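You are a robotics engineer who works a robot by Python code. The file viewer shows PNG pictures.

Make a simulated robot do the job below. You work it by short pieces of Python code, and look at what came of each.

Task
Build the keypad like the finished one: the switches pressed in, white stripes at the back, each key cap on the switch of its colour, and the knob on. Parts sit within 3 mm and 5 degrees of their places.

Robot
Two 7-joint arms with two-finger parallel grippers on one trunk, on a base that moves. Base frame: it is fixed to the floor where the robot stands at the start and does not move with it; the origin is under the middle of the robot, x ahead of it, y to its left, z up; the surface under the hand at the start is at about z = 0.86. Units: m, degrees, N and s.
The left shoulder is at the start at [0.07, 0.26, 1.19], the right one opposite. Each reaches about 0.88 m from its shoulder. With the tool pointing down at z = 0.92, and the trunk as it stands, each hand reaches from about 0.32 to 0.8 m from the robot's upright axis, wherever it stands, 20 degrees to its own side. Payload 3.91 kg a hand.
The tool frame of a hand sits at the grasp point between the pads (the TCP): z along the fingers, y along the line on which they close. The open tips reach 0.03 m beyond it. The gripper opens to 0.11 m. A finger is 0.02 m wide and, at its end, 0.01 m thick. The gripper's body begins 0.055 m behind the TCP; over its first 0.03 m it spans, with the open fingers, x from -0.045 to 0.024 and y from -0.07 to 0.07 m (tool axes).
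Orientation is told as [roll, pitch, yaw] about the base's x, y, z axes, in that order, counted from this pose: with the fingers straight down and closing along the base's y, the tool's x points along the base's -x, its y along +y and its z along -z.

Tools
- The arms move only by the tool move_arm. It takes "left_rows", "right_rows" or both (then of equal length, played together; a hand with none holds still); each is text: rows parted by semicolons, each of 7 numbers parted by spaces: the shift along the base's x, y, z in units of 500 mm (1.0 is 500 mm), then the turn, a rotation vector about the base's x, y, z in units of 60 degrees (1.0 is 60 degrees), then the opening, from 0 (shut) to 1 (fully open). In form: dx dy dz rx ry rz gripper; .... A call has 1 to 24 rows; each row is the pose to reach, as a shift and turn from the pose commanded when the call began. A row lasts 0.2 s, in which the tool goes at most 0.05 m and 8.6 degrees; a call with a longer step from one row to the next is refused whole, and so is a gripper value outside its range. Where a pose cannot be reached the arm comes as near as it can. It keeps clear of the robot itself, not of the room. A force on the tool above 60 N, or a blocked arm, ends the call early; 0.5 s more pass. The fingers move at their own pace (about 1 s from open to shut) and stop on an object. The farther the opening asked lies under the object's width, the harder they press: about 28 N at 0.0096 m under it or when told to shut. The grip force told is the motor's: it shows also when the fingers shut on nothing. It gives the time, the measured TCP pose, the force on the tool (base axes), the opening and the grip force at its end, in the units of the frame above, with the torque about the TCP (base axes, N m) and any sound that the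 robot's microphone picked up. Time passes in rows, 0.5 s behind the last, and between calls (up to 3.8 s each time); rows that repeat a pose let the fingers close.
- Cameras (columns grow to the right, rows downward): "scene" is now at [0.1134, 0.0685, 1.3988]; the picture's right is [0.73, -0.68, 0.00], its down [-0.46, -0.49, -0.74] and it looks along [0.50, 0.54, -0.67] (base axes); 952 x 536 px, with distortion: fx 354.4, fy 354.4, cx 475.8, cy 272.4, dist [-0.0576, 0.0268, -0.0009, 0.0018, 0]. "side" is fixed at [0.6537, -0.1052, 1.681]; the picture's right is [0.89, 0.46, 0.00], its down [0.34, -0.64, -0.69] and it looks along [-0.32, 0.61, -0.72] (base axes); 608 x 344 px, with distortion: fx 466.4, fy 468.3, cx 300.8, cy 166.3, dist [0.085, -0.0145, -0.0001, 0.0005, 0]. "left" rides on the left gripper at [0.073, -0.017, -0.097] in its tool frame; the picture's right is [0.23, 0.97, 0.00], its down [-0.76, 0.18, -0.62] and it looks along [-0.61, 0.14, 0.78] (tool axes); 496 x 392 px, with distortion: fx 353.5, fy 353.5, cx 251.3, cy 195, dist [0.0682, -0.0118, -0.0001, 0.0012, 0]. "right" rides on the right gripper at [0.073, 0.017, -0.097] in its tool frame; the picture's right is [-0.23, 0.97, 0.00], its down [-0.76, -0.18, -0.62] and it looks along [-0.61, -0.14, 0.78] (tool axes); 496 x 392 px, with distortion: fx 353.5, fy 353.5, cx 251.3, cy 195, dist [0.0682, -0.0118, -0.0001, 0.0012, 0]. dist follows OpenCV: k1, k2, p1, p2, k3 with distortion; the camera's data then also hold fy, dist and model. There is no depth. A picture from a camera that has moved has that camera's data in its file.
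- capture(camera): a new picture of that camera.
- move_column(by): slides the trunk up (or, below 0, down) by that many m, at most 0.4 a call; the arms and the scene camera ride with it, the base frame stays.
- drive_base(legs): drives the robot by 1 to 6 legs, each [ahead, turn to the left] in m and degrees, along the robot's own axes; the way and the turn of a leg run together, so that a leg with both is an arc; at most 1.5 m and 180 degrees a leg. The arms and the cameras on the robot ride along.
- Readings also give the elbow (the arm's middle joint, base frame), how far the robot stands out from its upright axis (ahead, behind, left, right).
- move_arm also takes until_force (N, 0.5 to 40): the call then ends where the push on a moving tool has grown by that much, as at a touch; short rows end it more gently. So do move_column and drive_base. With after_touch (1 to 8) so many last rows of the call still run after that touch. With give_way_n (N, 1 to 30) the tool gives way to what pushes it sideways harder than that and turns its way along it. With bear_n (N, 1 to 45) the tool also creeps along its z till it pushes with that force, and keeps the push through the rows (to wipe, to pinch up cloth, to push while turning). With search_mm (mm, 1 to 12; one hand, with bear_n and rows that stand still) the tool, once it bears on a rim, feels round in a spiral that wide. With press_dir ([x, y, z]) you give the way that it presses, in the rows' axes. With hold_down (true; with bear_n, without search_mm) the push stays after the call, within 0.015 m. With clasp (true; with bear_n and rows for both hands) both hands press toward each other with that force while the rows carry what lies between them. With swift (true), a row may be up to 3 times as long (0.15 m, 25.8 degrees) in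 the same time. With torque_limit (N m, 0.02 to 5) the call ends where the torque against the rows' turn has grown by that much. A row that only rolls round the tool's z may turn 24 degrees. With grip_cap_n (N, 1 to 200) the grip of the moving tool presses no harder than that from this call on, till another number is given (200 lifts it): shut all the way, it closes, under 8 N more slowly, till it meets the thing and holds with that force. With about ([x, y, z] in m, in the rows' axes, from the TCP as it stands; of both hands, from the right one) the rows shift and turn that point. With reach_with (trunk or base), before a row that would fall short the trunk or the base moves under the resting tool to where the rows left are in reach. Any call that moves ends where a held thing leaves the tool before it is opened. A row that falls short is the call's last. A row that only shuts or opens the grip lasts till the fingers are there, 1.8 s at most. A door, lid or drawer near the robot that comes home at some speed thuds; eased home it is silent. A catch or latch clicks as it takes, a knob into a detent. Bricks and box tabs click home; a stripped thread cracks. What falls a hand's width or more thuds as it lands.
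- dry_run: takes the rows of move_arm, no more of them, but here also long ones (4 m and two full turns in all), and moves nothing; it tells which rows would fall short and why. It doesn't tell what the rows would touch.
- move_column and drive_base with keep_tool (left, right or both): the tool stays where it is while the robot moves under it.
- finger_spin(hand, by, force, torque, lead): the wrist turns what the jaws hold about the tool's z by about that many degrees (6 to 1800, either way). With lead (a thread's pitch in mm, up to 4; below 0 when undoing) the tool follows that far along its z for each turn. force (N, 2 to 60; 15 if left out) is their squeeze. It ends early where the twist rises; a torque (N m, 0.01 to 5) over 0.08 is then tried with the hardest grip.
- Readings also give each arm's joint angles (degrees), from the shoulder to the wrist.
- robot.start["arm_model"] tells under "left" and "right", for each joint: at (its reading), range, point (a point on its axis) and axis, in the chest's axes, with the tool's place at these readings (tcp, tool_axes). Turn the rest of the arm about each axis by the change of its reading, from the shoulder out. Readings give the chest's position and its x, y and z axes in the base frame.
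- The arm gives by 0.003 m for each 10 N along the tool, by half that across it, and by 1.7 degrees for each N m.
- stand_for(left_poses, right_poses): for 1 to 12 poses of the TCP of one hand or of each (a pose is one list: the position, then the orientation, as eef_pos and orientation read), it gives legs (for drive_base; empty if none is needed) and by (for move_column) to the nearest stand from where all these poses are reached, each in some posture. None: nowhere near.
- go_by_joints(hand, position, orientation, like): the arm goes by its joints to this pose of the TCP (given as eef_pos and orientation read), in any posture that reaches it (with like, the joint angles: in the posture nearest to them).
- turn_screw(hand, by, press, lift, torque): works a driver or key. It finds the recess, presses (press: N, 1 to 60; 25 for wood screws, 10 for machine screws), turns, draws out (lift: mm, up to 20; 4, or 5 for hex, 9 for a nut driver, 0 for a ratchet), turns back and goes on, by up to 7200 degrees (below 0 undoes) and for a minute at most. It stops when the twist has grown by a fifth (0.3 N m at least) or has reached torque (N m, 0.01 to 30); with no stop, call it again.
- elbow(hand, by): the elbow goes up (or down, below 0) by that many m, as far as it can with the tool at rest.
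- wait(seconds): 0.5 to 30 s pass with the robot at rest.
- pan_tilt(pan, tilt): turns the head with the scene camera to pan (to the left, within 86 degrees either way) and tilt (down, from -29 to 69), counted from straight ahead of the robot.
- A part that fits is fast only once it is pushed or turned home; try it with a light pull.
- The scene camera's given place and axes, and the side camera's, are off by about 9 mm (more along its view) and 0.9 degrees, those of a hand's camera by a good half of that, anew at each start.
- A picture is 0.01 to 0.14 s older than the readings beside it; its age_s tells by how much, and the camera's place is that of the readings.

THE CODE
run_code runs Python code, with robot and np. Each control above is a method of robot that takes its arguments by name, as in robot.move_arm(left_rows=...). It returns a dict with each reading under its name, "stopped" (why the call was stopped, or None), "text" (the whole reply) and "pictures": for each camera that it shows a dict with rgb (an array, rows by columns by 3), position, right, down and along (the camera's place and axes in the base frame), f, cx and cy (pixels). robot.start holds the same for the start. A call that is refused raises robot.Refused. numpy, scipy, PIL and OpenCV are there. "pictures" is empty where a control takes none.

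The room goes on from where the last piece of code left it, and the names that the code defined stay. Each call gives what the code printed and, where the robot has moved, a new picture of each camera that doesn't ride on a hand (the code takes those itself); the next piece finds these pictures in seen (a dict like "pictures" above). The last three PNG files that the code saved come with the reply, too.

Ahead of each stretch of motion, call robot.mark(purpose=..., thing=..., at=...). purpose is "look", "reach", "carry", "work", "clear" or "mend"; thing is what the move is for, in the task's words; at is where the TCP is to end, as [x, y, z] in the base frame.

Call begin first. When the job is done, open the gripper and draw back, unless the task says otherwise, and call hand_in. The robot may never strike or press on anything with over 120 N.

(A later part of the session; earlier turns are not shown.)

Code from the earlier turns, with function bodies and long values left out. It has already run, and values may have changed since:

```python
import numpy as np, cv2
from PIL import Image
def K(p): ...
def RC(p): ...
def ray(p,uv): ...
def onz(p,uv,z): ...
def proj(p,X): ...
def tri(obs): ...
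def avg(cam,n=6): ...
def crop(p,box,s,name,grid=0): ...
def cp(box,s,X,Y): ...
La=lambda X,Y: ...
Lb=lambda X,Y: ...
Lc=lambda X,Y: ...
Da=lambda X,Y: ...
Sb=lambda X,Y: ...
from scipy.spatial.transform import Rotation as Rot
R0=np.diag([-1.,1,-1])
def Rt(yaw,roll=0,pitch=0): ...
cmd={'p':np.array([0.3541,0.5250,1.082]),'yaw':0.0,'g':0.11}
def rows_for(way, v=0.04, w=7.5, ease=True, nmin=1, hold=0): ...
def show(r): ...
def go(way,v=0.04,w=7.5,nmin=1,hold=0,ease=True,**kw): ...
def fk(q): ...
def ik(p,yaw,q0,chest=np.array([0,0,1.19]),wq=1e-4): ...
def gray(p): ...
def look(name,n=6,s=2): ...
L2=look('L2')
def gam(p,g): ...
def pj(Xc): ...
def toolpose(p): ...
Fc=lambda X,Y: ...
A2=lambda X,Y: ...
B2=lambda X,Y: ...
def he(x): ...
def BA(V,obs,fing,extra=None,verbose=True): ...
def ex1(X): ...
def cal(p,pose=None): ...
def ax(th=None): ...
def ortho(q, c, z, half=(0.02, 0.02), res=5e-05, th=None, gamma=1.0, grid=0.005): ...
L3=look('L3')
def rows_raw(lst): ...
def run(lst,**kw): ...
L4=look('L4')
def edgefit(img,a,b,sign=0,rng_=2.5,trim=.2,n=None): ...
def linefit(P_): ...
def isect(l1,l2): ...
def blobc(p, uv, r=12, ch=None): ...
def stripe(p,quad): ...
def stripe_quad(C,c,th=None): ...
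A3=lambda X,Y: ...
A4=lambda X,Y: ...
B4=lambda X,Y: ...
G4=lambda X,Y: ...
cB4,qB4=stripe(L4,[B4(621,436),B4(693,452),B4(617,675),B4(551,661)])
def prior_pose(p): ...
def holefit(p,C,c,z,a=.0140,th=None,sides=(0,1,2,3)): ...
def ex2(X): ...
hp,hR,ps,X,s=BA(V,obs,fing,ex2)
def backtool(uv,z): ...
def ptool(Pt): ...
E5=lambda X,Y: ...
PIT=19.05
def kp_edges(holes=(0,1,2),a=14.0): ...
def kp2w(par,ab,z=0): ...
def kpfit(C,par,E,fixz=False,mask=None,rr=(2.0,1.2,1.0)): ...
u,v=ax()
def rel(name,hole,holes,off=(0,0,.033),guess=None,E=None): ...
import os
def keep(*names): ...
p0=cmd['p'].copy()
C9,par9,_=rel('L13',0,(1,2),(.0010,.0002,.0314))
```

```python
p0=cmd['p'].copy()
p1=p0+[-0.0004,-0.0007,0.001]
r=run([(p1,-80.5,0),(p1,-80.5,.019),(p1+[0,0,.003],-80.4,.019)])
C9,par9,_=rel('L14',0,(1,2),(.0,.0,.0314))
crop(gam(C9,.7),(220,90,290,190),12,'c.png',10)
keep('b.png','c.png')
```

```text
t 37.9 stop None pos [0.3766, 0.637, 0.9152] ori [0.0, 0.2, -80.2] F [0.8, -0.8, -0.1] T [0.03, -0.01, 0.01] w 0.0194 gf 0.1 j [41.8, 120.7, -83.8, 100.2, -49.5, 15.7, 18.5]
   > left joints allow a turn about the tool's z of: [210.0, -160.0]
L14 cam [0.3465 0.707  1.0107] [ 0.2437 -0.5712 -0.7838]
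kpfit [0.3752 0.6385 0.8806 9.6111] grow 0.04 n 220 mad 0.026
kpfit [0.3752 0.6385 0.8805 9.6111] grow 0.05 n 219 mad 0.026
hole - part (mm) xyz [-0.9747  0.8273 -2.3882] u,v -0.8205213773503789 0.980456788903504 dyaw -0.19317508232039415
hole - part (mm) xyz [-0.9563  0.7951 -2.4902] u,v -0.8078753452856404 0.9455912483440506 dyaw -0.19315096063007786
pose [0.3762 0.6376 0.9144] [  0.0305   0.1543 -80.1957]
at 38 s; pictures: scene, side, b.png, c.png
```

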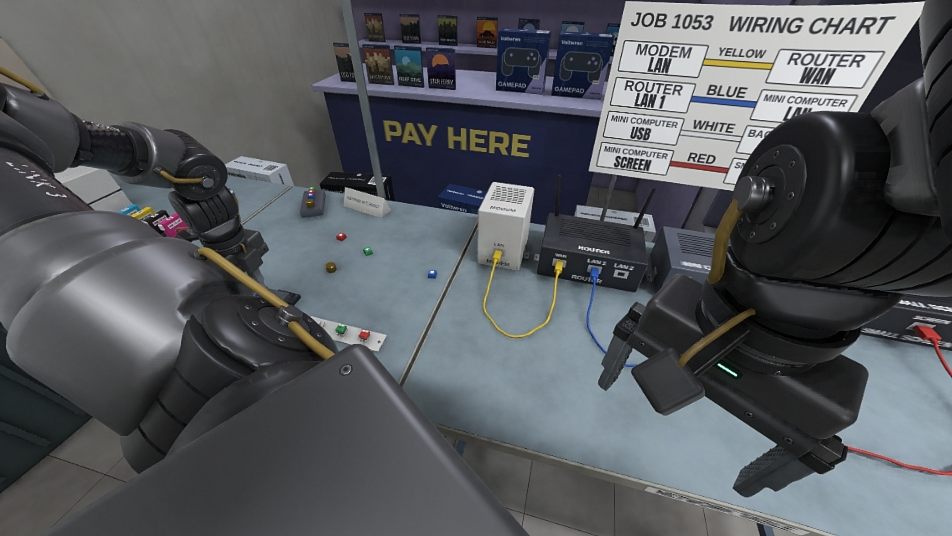

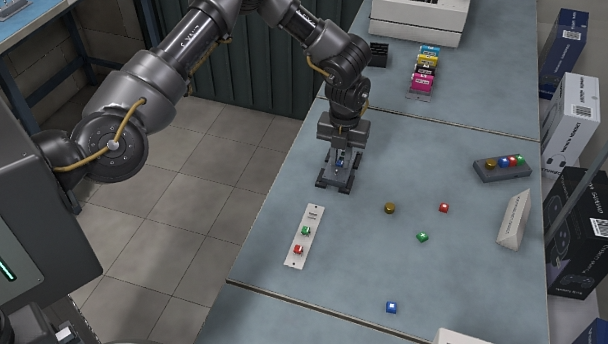

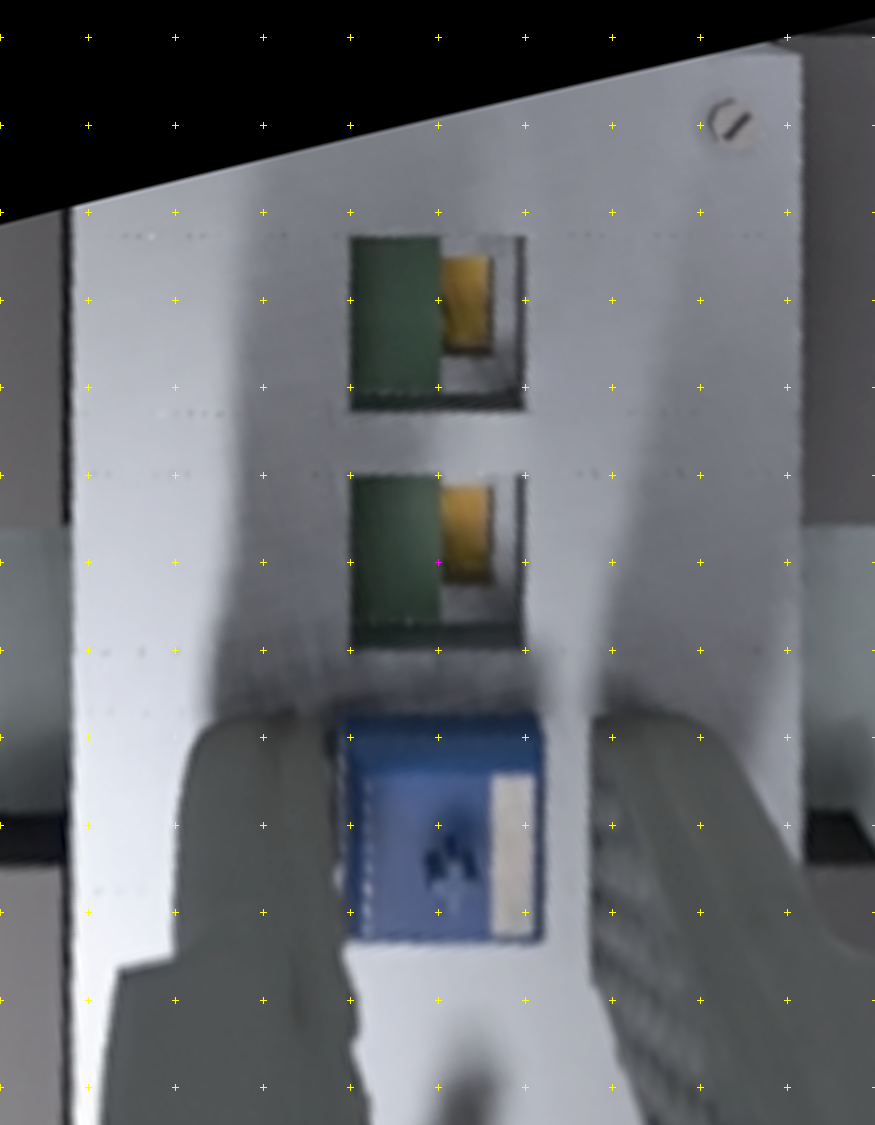

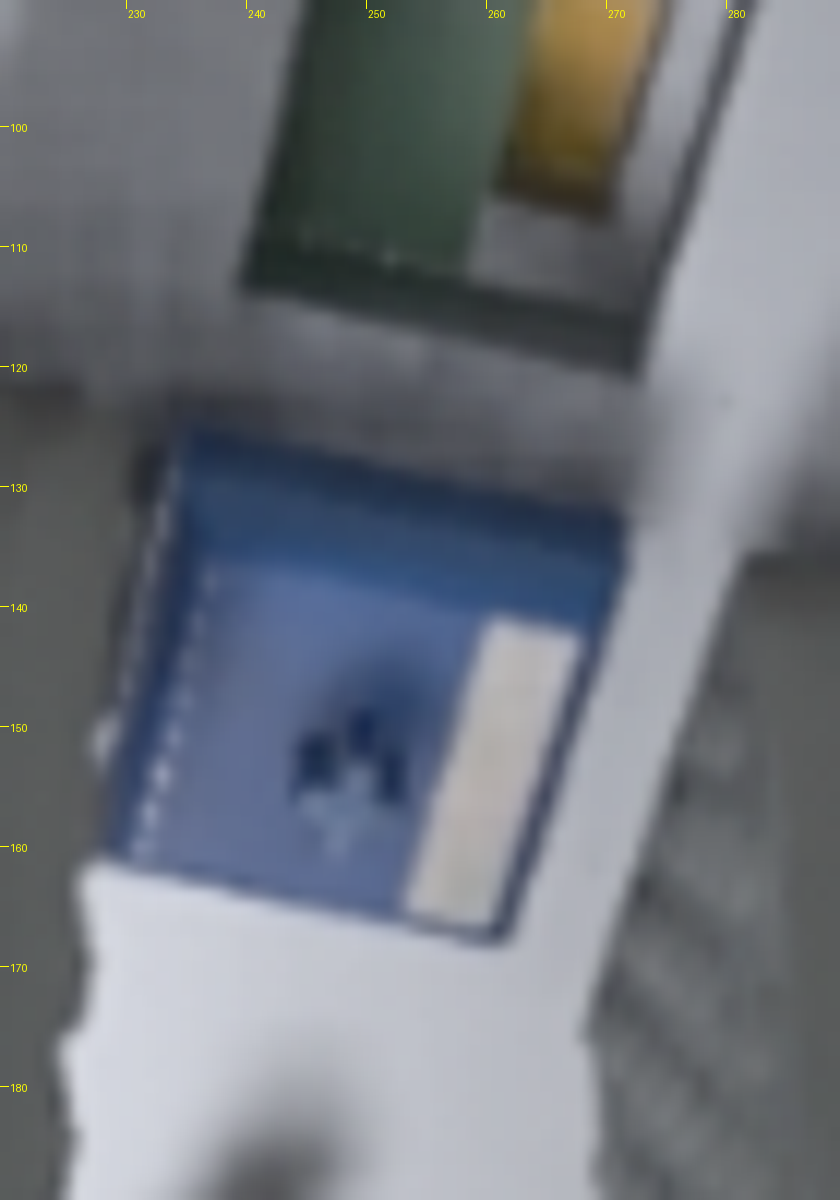

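```python
def swh(C,par,hole,h0=.007):
    c=kp2w(par,[5.0,hole*PIT])[0]+[0,0,h0]
    cc,q=stripe(C,stripe_quad(C,c,par[3])); cc,q=stripe(C,q)
    o,d=ray(C,cc); u_,v_=ax(par[3]); h=kp2w(par,[0,hole*PIT])[0]
    t=((h-o)@v_)/(d@v_); W=o+d*t-h; print('stripe over plate mm',round(W[2]*1e3,2),'u',round(W@u_*1e3,2)); return W
swh(C9,par9,0)
robot.mark(purpose='work',thing='press the blue switch in',at=[0.3752,0.6385,0.9125])
p1=cmd['p']+[-0.0007,0.0006,0]
r=run([(p1,-80.4,.019),(p1,-80.4,0)])
r=run([(p1,-80.4,0)]*5,bear_n=25)
C9,par9,_=rel('L15',0,(1,2),(.0,.0,.0314))
swh(C9,par9,0,.0062)
crop(gam(C9,.7),(220,90,290,190),12,'c.png',10)
keep('b.png','c.png')
```

```text
stripe over plate mm 7.22 u 4.79
t 38.6 stop None pos [0.3753, 0.6385, 0.914] ori [0.0, 0.2, -80.2] F [0.5, -0.2, 0.8] T [-0.01, -0.01, 0.01] w 0.0147 gf 28.3 j [41.8, 120.8, -84.1, 100.2, -49.3, 15.8, 18.4]
   > left joints allow a turn about the tool's z of: [210.0, -160.0]
t 39.8 stop None pos [0.375, 0.6386, 0.9132] ori [0.4, 0.4, -80.0] F [0.9, 0.0, 23.7] T [0.0, 0.0, -0.04] w 0.0148 gf 28.4 j [42.0, 120.4, -84.8, 99.8, -48.6, 15.3, 18.4]
   > left_mean force: [0.3, 0.56, 16.03]
   > left joints allow a turn about the tool's z of: [210.0, -160.0]
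   > heard: snap
L15 cam [0.3447 0.7074 1.0094] [ 0.2501 -0.564  -0.7869]
kpfit [0.3751 0.6393 0.8806 9.7163] grow 0.04 n 219 mad 0.027
kpfit [0.3752 0.6393 0.8805 9.7169] grow 0.05 n 219 mad 0.026
hole - part (mm) xyz [ 0.0724  0.0302 -0.5344] u,v 0.07641293385469304 0.017468307732622406 dyaw -0.26406898908183507
hole - part (mm) xyz [ 0.0958 -0.0068 -0.6514] u,v 0.09322276787118945 -0.022908390267790804 dyaw -0.26346665750152454
pose [0.3749 0.639  0.9125] [  0.4487   0.4576 -80.0196]
stripe over plate mm 6.08 u 4.89
at 40 s; pictures: scene, side, b.png, c.png
```

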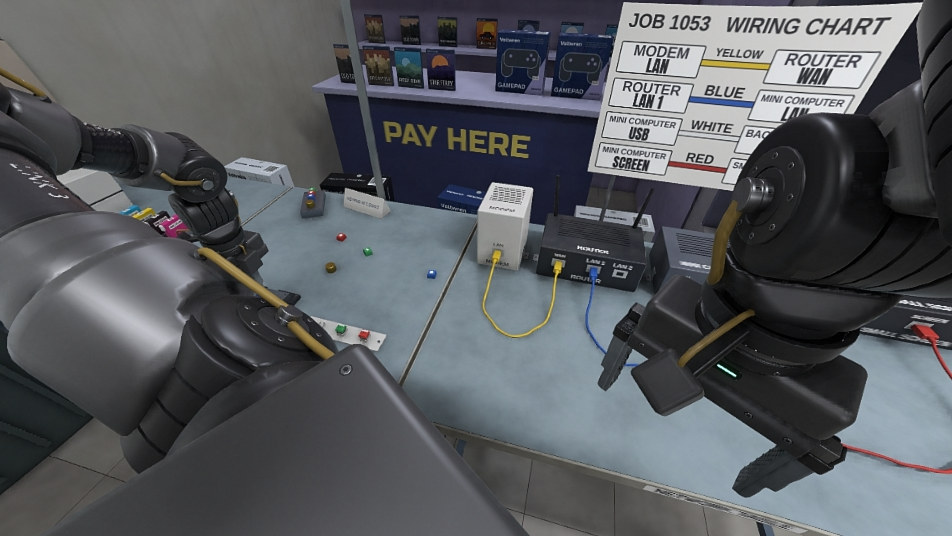

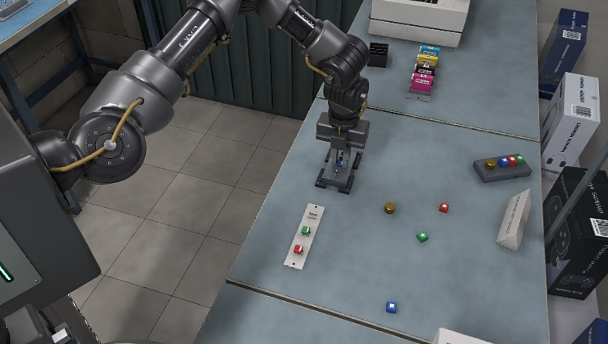

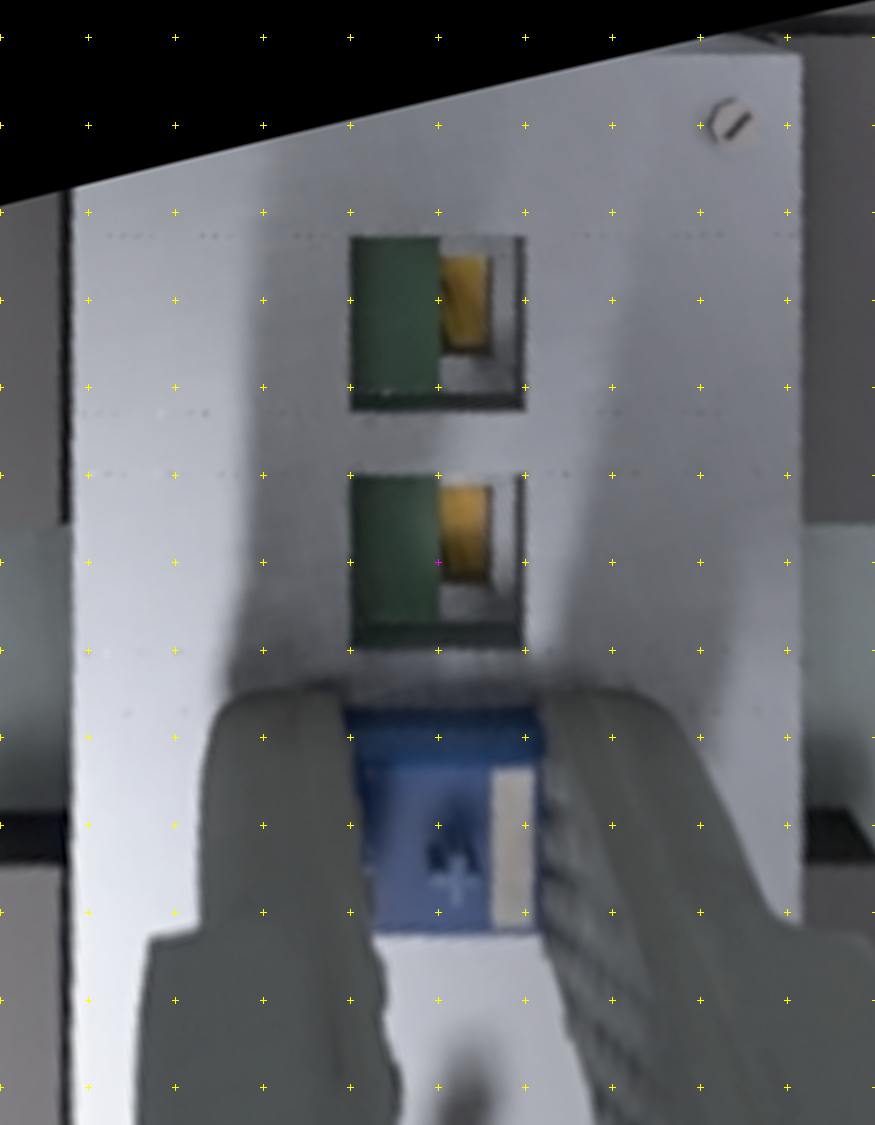

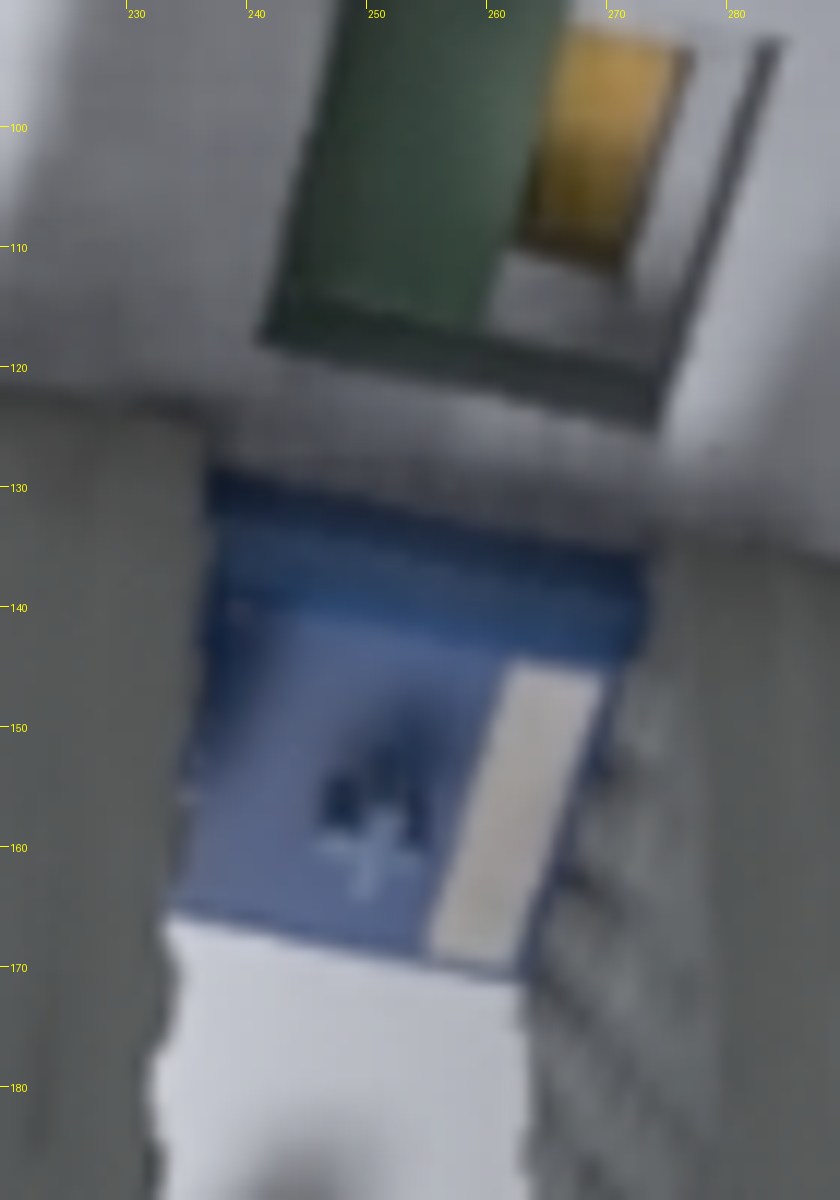

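```python
r=run([(cmd['p'],-80.4,0)]*5,bear_n=3,press_dir=[0,0,1])
C9,par9,_=rel('L16',0,(1,2),(.0,.0,.0314))
swh(C9,par9,0,.0062)
keep()
```

```text
t 41.1 stop None pos [0.3749, 0.6387, 0.9174] ori [0.1, 0.1, -80.1] F [0.8, -0.4, -3.0] T [-0.08, -0.04, -0.03] w 0.0147 gf 28.1 j [41.5, 121.1, -83.7, 100.3, -49.4, 16.1, 18.4]
   > left_mean force: [0.0, -0.34, 2.88]
   > left joints allow a turn about the tool's z of: [210.0, -160.0]
L16 cam [0.3459 0.7086 1.0122] [ 0.2429 -0.572  -0.7835]
kpfit [0.375  0.6394 0.8847 9.7822] grow 0.02 n 220 mad 0.025
kpfit [0.3757 0.6388 0.8805 9.8011] grow 0.19 n 213 mad 0.022
hole - part (mm) xyz [-0.0036  0.1751 -0.1906] u,v 0.026055431238127563 0.17315615524556963 dyaw -0.05336198888448962
hole - part (mm) xyz [ 0.6769 -0.4824 -4.3593] u,v 0.5854760213697202 -0.5900573902905805 dyaw -0.03451538841356694
pose [0.375  0.6392 0.9163] [  0.0624   0.0849 -80.1644]
stripe over plate mm 6.15 u 4.91
at 41 s; pictures: scene, side
```

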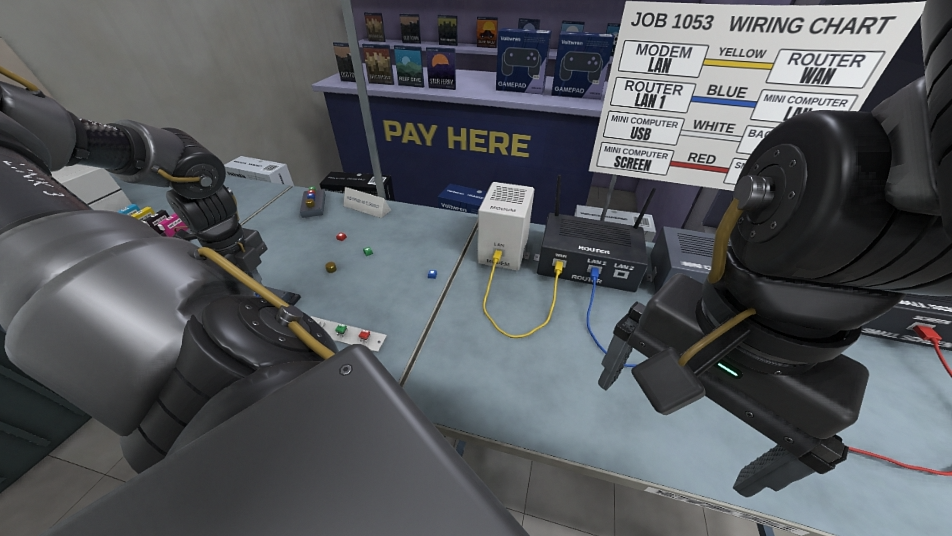

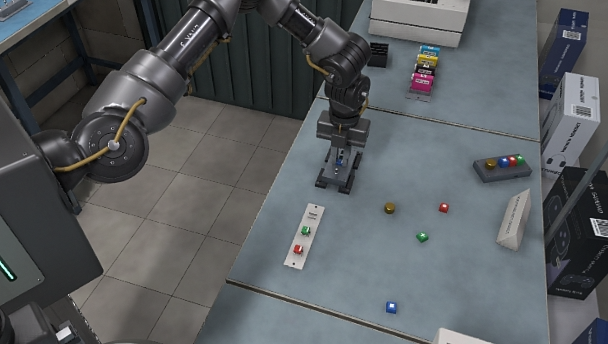

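```python
cmd['p']=np.array([0.3750,0.6390,0.9178]);cmd['yaw']=-80.2
p0=cmd['p'].copy()
r=run([(p0-[0,0,d*1e-3],-80.2,0) for d in [2,4,5.5,5.5]])
C9,par9,_=rel('L17',0,(1,2),(.0,.0,.0314))
keep()
```

```text
t 41.9 stop None pos [0.3759, 0.6388, 0.9119] ori [0.2, 0.2, -80.0] F [1.4, 0.7, 0.8] T [0.08, -0.06, -0.04] w 0.0147 gf 27.7 j [41.9, 120.8, -84.5, 100.4, -48.7, 15.5, 18.5]
   > left joints allow a turn about the tool's z of: [210.0, -160.0]
L17 cam [0.3451 0.7069 1.0084] [ 0.2454 -0.5695 -0.7845]
kpfit [0.3754 0.6387 0.8797 9.7743] grow 0.04 n 219 mad 0.024
kpfit [0.3752 0.639  0.8805 9.7668] grow -0.0 n 220 mad 0.036
hole - part (mm) xyz [ 0.07    0.0412 -0.4368] u,v 0.07591772262928179 0.028744643261623563 dyaw -0.11508002583191512
hole - part (mm) xyz [-0.0862  0.2942  0.3507] u,v -0.03516993318942399 0.30456265356956136 dyaw -0.1225876169059461
pose [0.3752 0.6385 0.9115] [  0.2147   0.2066 -80.1106]
at 42 s; pictures: scene, side
```

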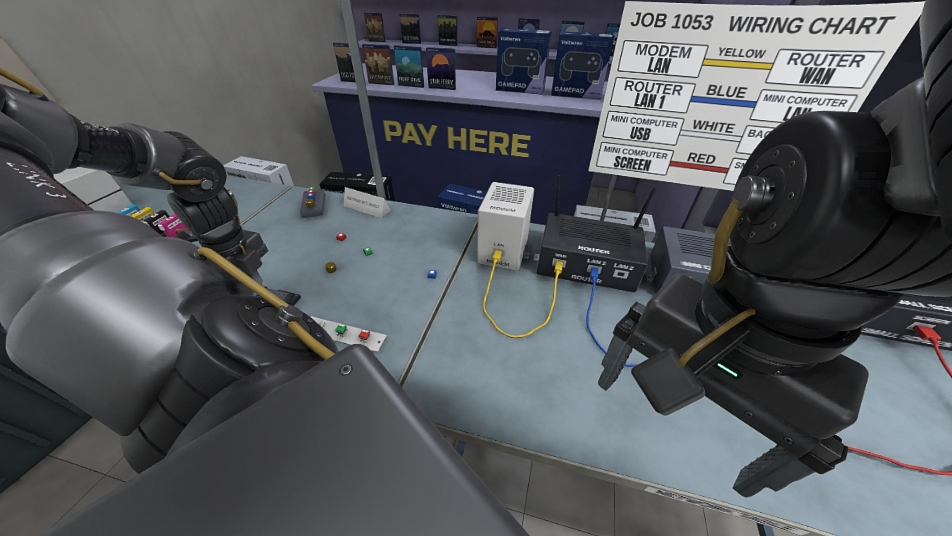

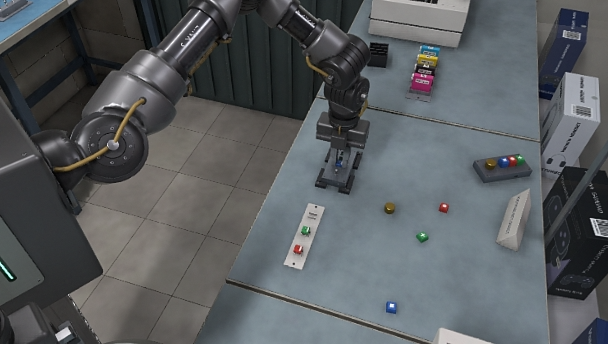

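```python
def stripelen(p,q):
    c,q=stripe(p,q); return c,q
c,q=stripe(C9,stripe_quad(C9,kp2w(par9,[4.9,0])[0]+[0,0,.0061],par9[3]));c,q=stripe(C9,q)
W=np.array([backtool(a,.0318-.0061) for a in q])*1e3; print(W)
W=np.array([backtool(a,.0216) for a in qB4])*1e3; print(W)
cmd['p']=np.array([0.3752,0.6387,0.9120]);cmd['yaw']=-80.2
robot.mark(purpose='clear',thing='blue switch',at=[0.3752,0.6387,0.935])
p0=cmd['p'].copy()
r=run([(p0,-80.2,.024)])
robot.mark(purpose='reach',thing='red switch',at=[0.4002,0.3799,0.9047])
t=np.array([0.4005,0.3795,0.919])
r=go([(p0+[0,0,.018],-80.2,.027),(p0+[.004,-.035,.036],-80.2,.03),(t+[-.004,.035,.026],-80.2,.03),(t,-80.2,.03)],v=0.04)
def swloc(name,key,z=None):
    p=look(name); pose=prior_pose(p); C=cal(p,pose); z=X[key][2] if z is None else z
    c,q=stripe(C,stripe_quad(C,X[key]));c,q=stripe(C,q);c,q=stripe(C,q)
    W=np.array([onz(C,a,z) for a in q]); cc=onz(C,c,z); d=(W[0]+W[1]-W[2]-W[3])/2
    th=np.degrees(np.arctan2(-d[0],d[1])); e=Rot.from_matrix(pose[1]@R0.T).as_euler('xyz',degrees=True)
    print('stripe',cc,'len',np.linalg.norm(d)*1e3,'th',th,'pose',pose[0],e)
    dd=cc-.0049*u-pose[0]; print('centre - tcp',dd*1e3)
    Image.fromarray(ortho(C,cc-.0049*u,z,half=(.02,.02),gamma=.8)).save('b.png')
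    return C,dd,c
Cr,dd,cR=swloc('R1','stR')
keep('a.png','b.png')
```

```text
[[ 6.0515  3.3907 25.7   ]
 [ 6.0511  6.5781 25.7   ]
 [-5.9521  6.5679 25.7   ]
 [-5.954   3.4435 25.7   ]]
[[ 6.944   3.5823 21.6   ]
 [ 6.9037  6.7882 21.6   ]
 [-5.1837  6.7169 21.6   ]
 [-5.1413  3.5958 21.6   ]]
t 42.7 stop None pos [0.3761, 0.639, 0.9125] ori [0.1, 0.2, -80.0] F [-0.3, 0.9, 1.0] T [-0.04, 0.02, 0.0] w 0.0234 gf 0.3 j [41.8, 120.8, -84.6, 100.3, -48.7, 15.5, 18.5]
   > left_mean force: [0.56, -0.23, 1.24]
   > left joints allow a turn about the tool's z of: [210.0, -160.0]
t 44.8 stop None pos [0.4004, 0.3796, 0.92] ori [0.2, 0.3, -80.0] F [0.2, 0.0, -0.5] T [0.0, -0.02, 0.02] w 0.0297 gf 0.2 j [26.9, 104.8, -43.0, 141.7, -70.4, -3.7, 74.2]
R1 cam [0.371  0.4471 1.0157] [ 0.245  -0.5685 -0.7854]
stripe [0.4048 0.381  0.8789] len 12.1579458907393 th 9.683444475592637 pose [0.4004 0.3791 0.9192] [  0.199    0.2939 -80.0993]
centre - tcp [ -0.4561   1.0981 -40.2512]
at 45 s; pictures: scene, side, a.png, b.png
```

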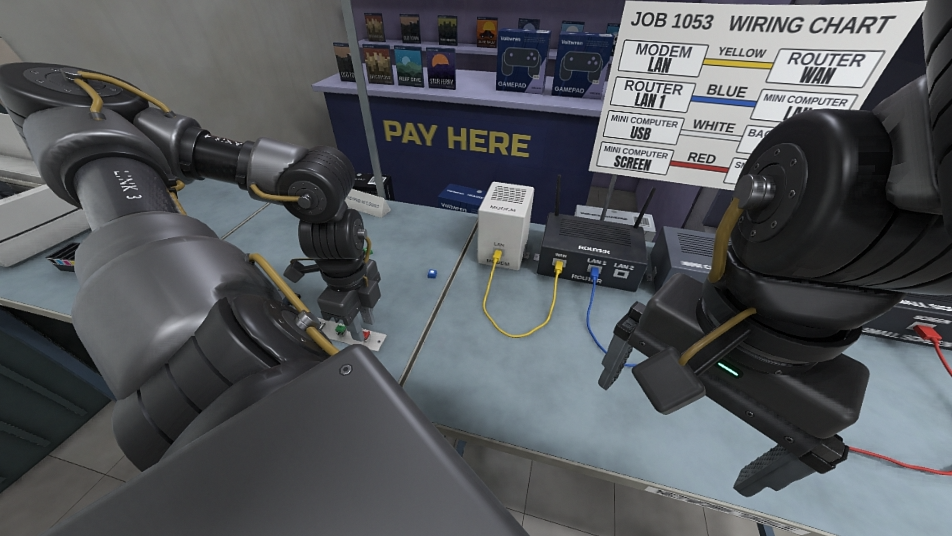

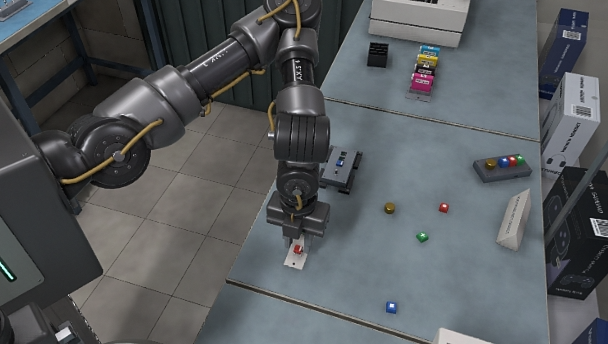

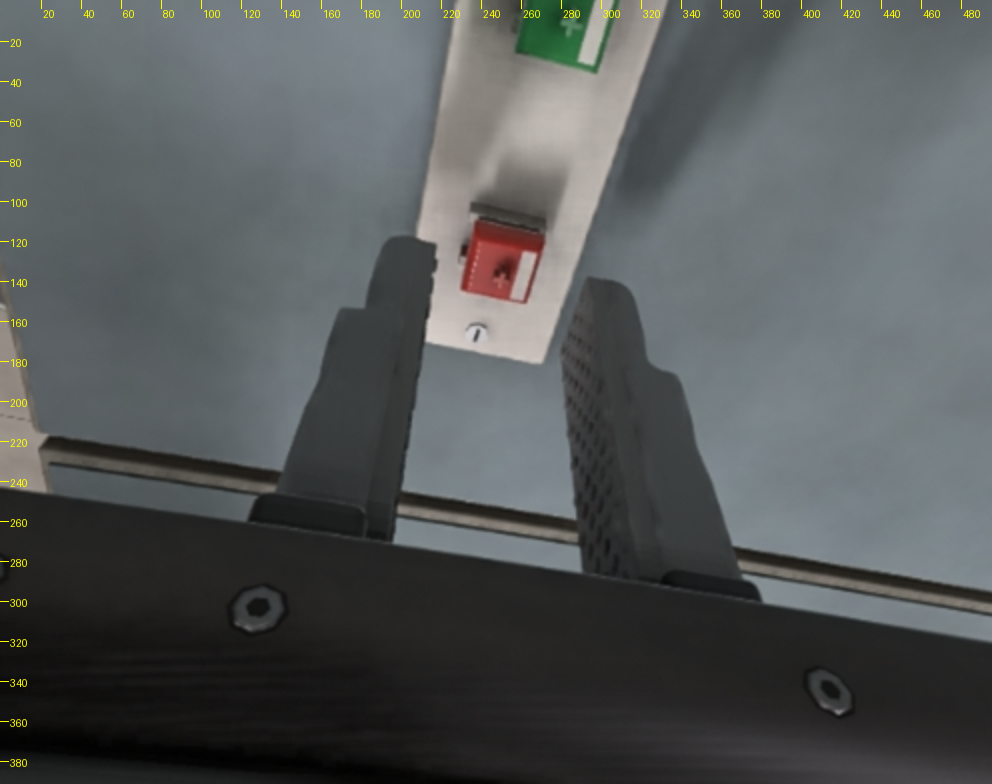

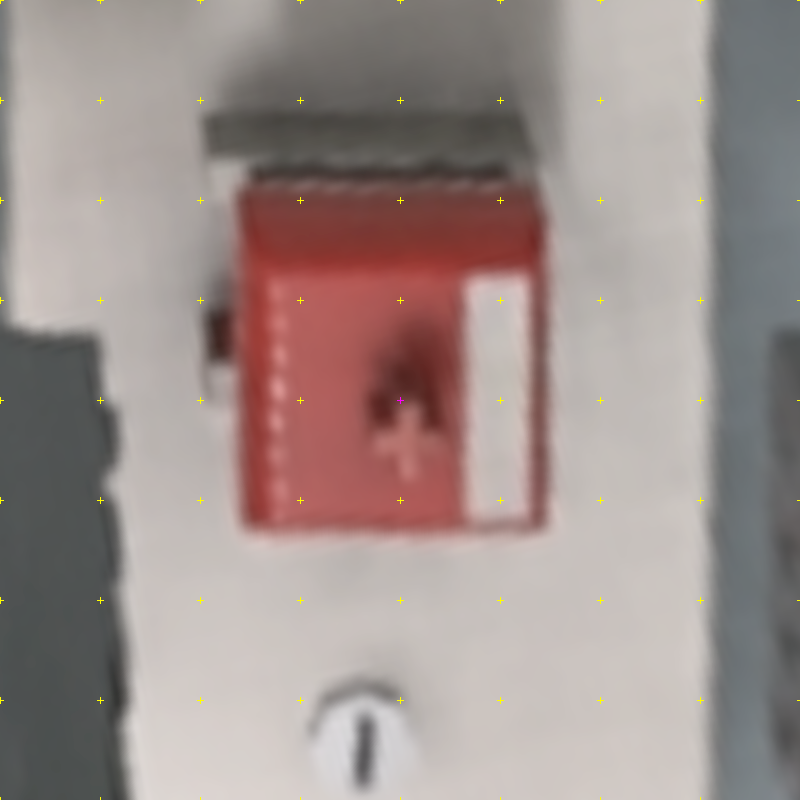

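```python
def stripw(C,vr):
    m=C['rgb'].astype(float).mean(2); z=.8610; o=(X['s_nl']+X['s_fl'])/2; o[2]=z; out=[]
    for sgn in (-1,1):
        a,b=proj(C,[o+sgn*.0195*u+vr[0]*v,o+sgn*.0195*u+vr[1]*v]); ins=proj(C,o+vr[0]*v)[0]; d=b-a; nr=np.array([-d[1],d[0]]); sg=1 if nr@(ins-a)>0 else -1
        P_=edgefit(m,a,b,sg,3.5,0); W=np.array([onz(C,q,z) for q in P_]); out.append(np.median((W-o)@u))
    return (out[1]-out[0])*1e3,(C['position'][2]-z)*1e3
for nm,C,vr in [('L2',cal(L2,ps[2]),(-.003,-.035)),('L3',cal(L3,ps[3]),(-.003,-.03)),('L4',cal(L4,ps[4]),(-.003,-.022)),('R1',Cr,(-.10,-.128))]:
    print(nm,stripw(C,vr),C['tool'][0][2])
C=cal(L3,ps[3]); c,q=stripe(C,stripe_quad(C,X['stB']));c,q=stripe(C,q);W=np.array([onz(C,a,.8789) for a in q]);print(np.linalg.norm(W[0]+W[1]-W[2]-W[3])/2*1e3)
```

```text
L2 (np.float64(39.43085837515438), np.float64(192.10630764850077)) 0.9551031337009639
L3 (np.float64(39.22405835656046), np.float64(156.75057350683065)) 0.9198783250564793
L4 (np.float64(39.415923879480125), np.float64(137.31217819374197)) 0.9005752208488157
R1 (np.float64(39.511601637769296), np.float64(156.37208834413264)) 0.9191969943162921
12.078596302809627
at 45 s; pictures: none, as the robot has not moved
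```

```python
pg=cmd['p']+[-0.0005,0.0016,-0.0130]
r=run([(pg+[0,0,.006],-80.3,.027),(pg+[0,0,.001],-80.3,.024),(pg,-80.3,.021)])
Cr,dd,cR=swloc('R2','stR',z=.880)
print(stripw(Cr,(-.10,-.122)))
keep('a.png','b.png')
```

```text
t 45.7 stop None pos [0.4018, 0.3803, 0.9069] ori [0.1, 0.2, -80.0] F [0.3, 0.0, -0.2] T [-0.02, 0.04, -0.02] w 0.0204 gf 0.1 j [26.3, 104.0, -45.4, 140.7, -68.7, -6.0, 73.0]
   > left joints allow a turn about the tool's z of: [240.0, -100.0]
R2 cam [0.3704 0.4492 1.0043] [ 0.2434 -0.5712 -0.7839]
stripe [0.4054 0.381  0.88  ] len 12.152885206927156 th 10.048060713889429 pose [0.4007 0.3803 0.907 ] [  0.0443   0.1482 -80.0596]
centre - tcp [ -0.1296  -0.156  -27.037 ]
(np.float64(39.858308562285934), np.float64(144.06678430594667))
at 46 s; pictures: scene, side, a.png, b.png
```

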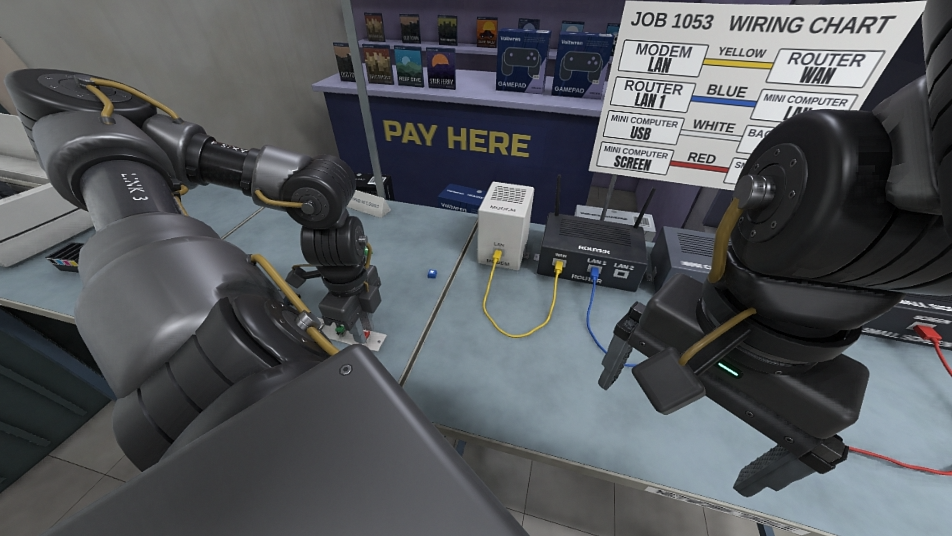

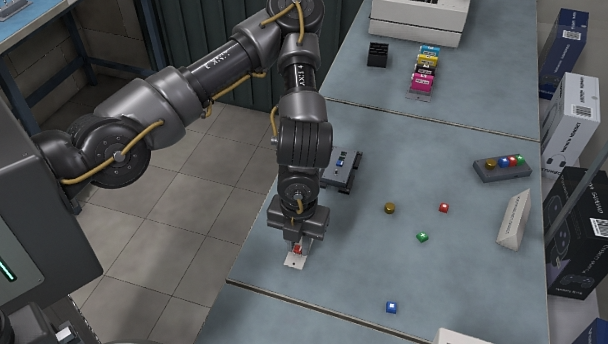

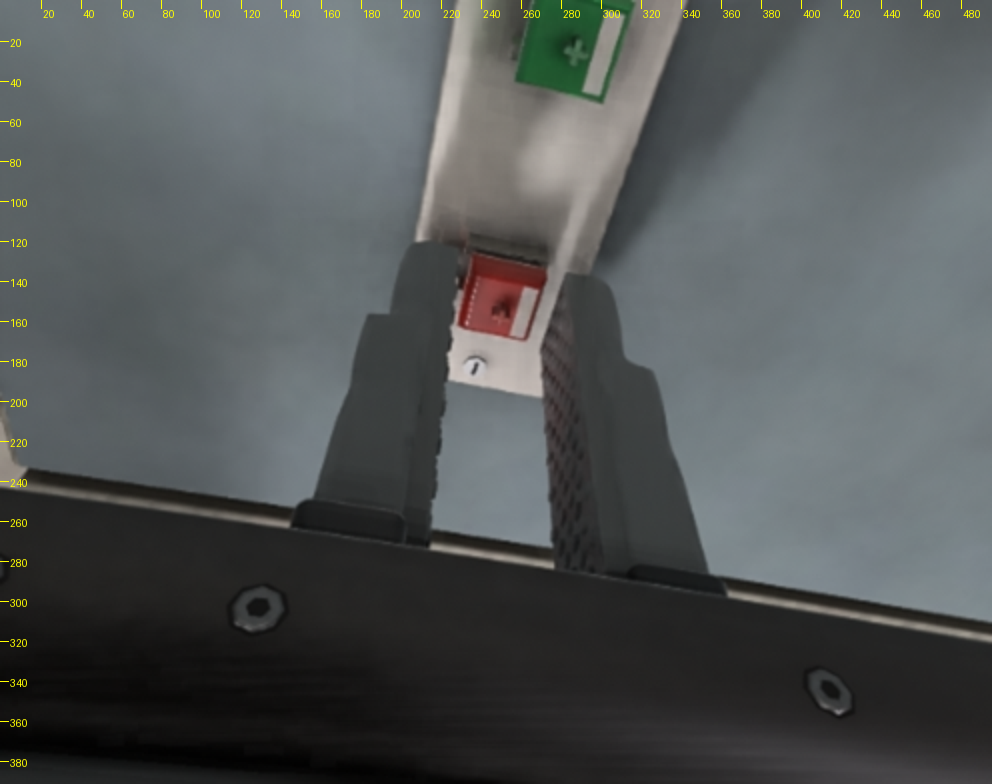

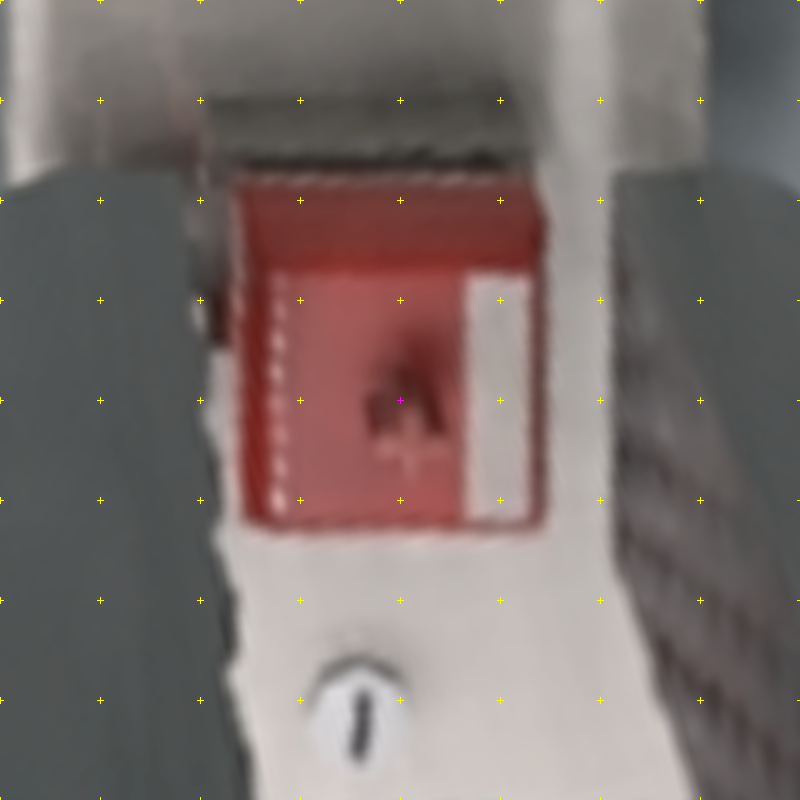

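```python
pg=cmd['p']+[0,0,-0.0002]
r=run([(pg,-80.3,0)])
Rg=look('R3'); cRg,qRg=stripe(Rg,stripe_quad(Cr,onz(Cr,cR,.88))); cRg,qRg=stripe(Rg,qRg)
print(np.array([backtool(a,.0257) for a in qRg])*1e3, backtool(cRg,.0257)*1e3)
crop(gam(Rg,.7),(220,90,290,190),12,'b.png',10)
KP=np.r_[0.3753,0.6387,0.8802,9.72]
h=kp2w(KP,[0,PIT])[0]
robot.mark(purpose='carry',thing='red switch',at=[h[0],h[1],0.912])
p0=cmd['p'].copy(); t=np.r_[h[:2]-0.0007*v[:2],0.9240]
r=go([(p0+[0,0,.02],-80.3,0),(p0+[-.005,.035,.04],-80.3,0),(t+[.005,-.03,.024],-80.3,0),(t+[0,0,.008],-80.3,0),(t,-80.3,0)],v=0.04)
E2=kp_edges((2,))+[((-29,10),(-29,45),(-1,0)),((29,25),(29,55),(1,0))]+[e for e in kp_edges((1,)) if e[2]==(0,-1)]
C,par,_=rel('R4',1,(2,),(.0007,.0001,.036),E=kp_edges((2,))+[e for e in kp_edges((1,)) if e[2]==(0,-1)])
crop(gam(C,.7),(220,90,290,190),12,'c.png',10)
```

```text
t 46.3 stop None pos [0.4018, 0.3805, 0.9067] ori [0.1, 0.2, -80.0] F [-0.6, 0.4, 2.1] T [0.01, 0.01, 0.0] w 0.0141 gf 28.4 j [26.3, 104.0, -45.5, 140.6, -68.7, -6.0, 72.9]
   > left joints allow a turn about the tool's z of: [240.0, -100.0]
R3 cam [0.3705 0.4494 1.004 ] [ 0.2432 -0.5713 -0.7839]
[[ 6.4772  3.2865 25.7   ]
 [ 6.4669  6.4837 25.7   ]
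 [-5.5143  6.447  25.7   ]
 [-5.5057  3.3784 25.7   ]] [ 0.3598  4.8995 25.7   ]
t 48.6 stop None pos [0.3741, 0.6583, 0.9214] ori [0.1, 0.1, -80.2] F [-0.1, -0.1, 0.2] T [-0.02, 0.0, 0.03] w 0.0141 gf 28.3 j [36.9, 121.4, -83.5, 96.8, -45.7, 19.7, 17.0]
R4 cam [0.344  0.7263 1.0199] [ 0.2439 -0.5702 -0.7845]
kpfit [0.3745 0.6392 0.8801 9.766 ] grow 0.05 n 109 mad 0.028
kpfit [0.3745 0.6392 0.8802 9.7634] grow 0.05 n 109 mad 0.028
hole - part (mm) xyz [-2.4045 -0.7741 -5.9004] u,v -2.5008330938649705 -0.35568544370135946 dyaw -0.031468077534469785
hole - part (mm) xyz [-2.4144 -0.7538 -5.8492] u,v -2.507191211742316 -0.3340442465207823 dyaw -0.03406002778164918
pose [0.3737 0.6579 0.922 ] [  0.0976   0.1421 -80.2026]
at 49 s; pictures: scene, side, a.png, b.png, c.png
```

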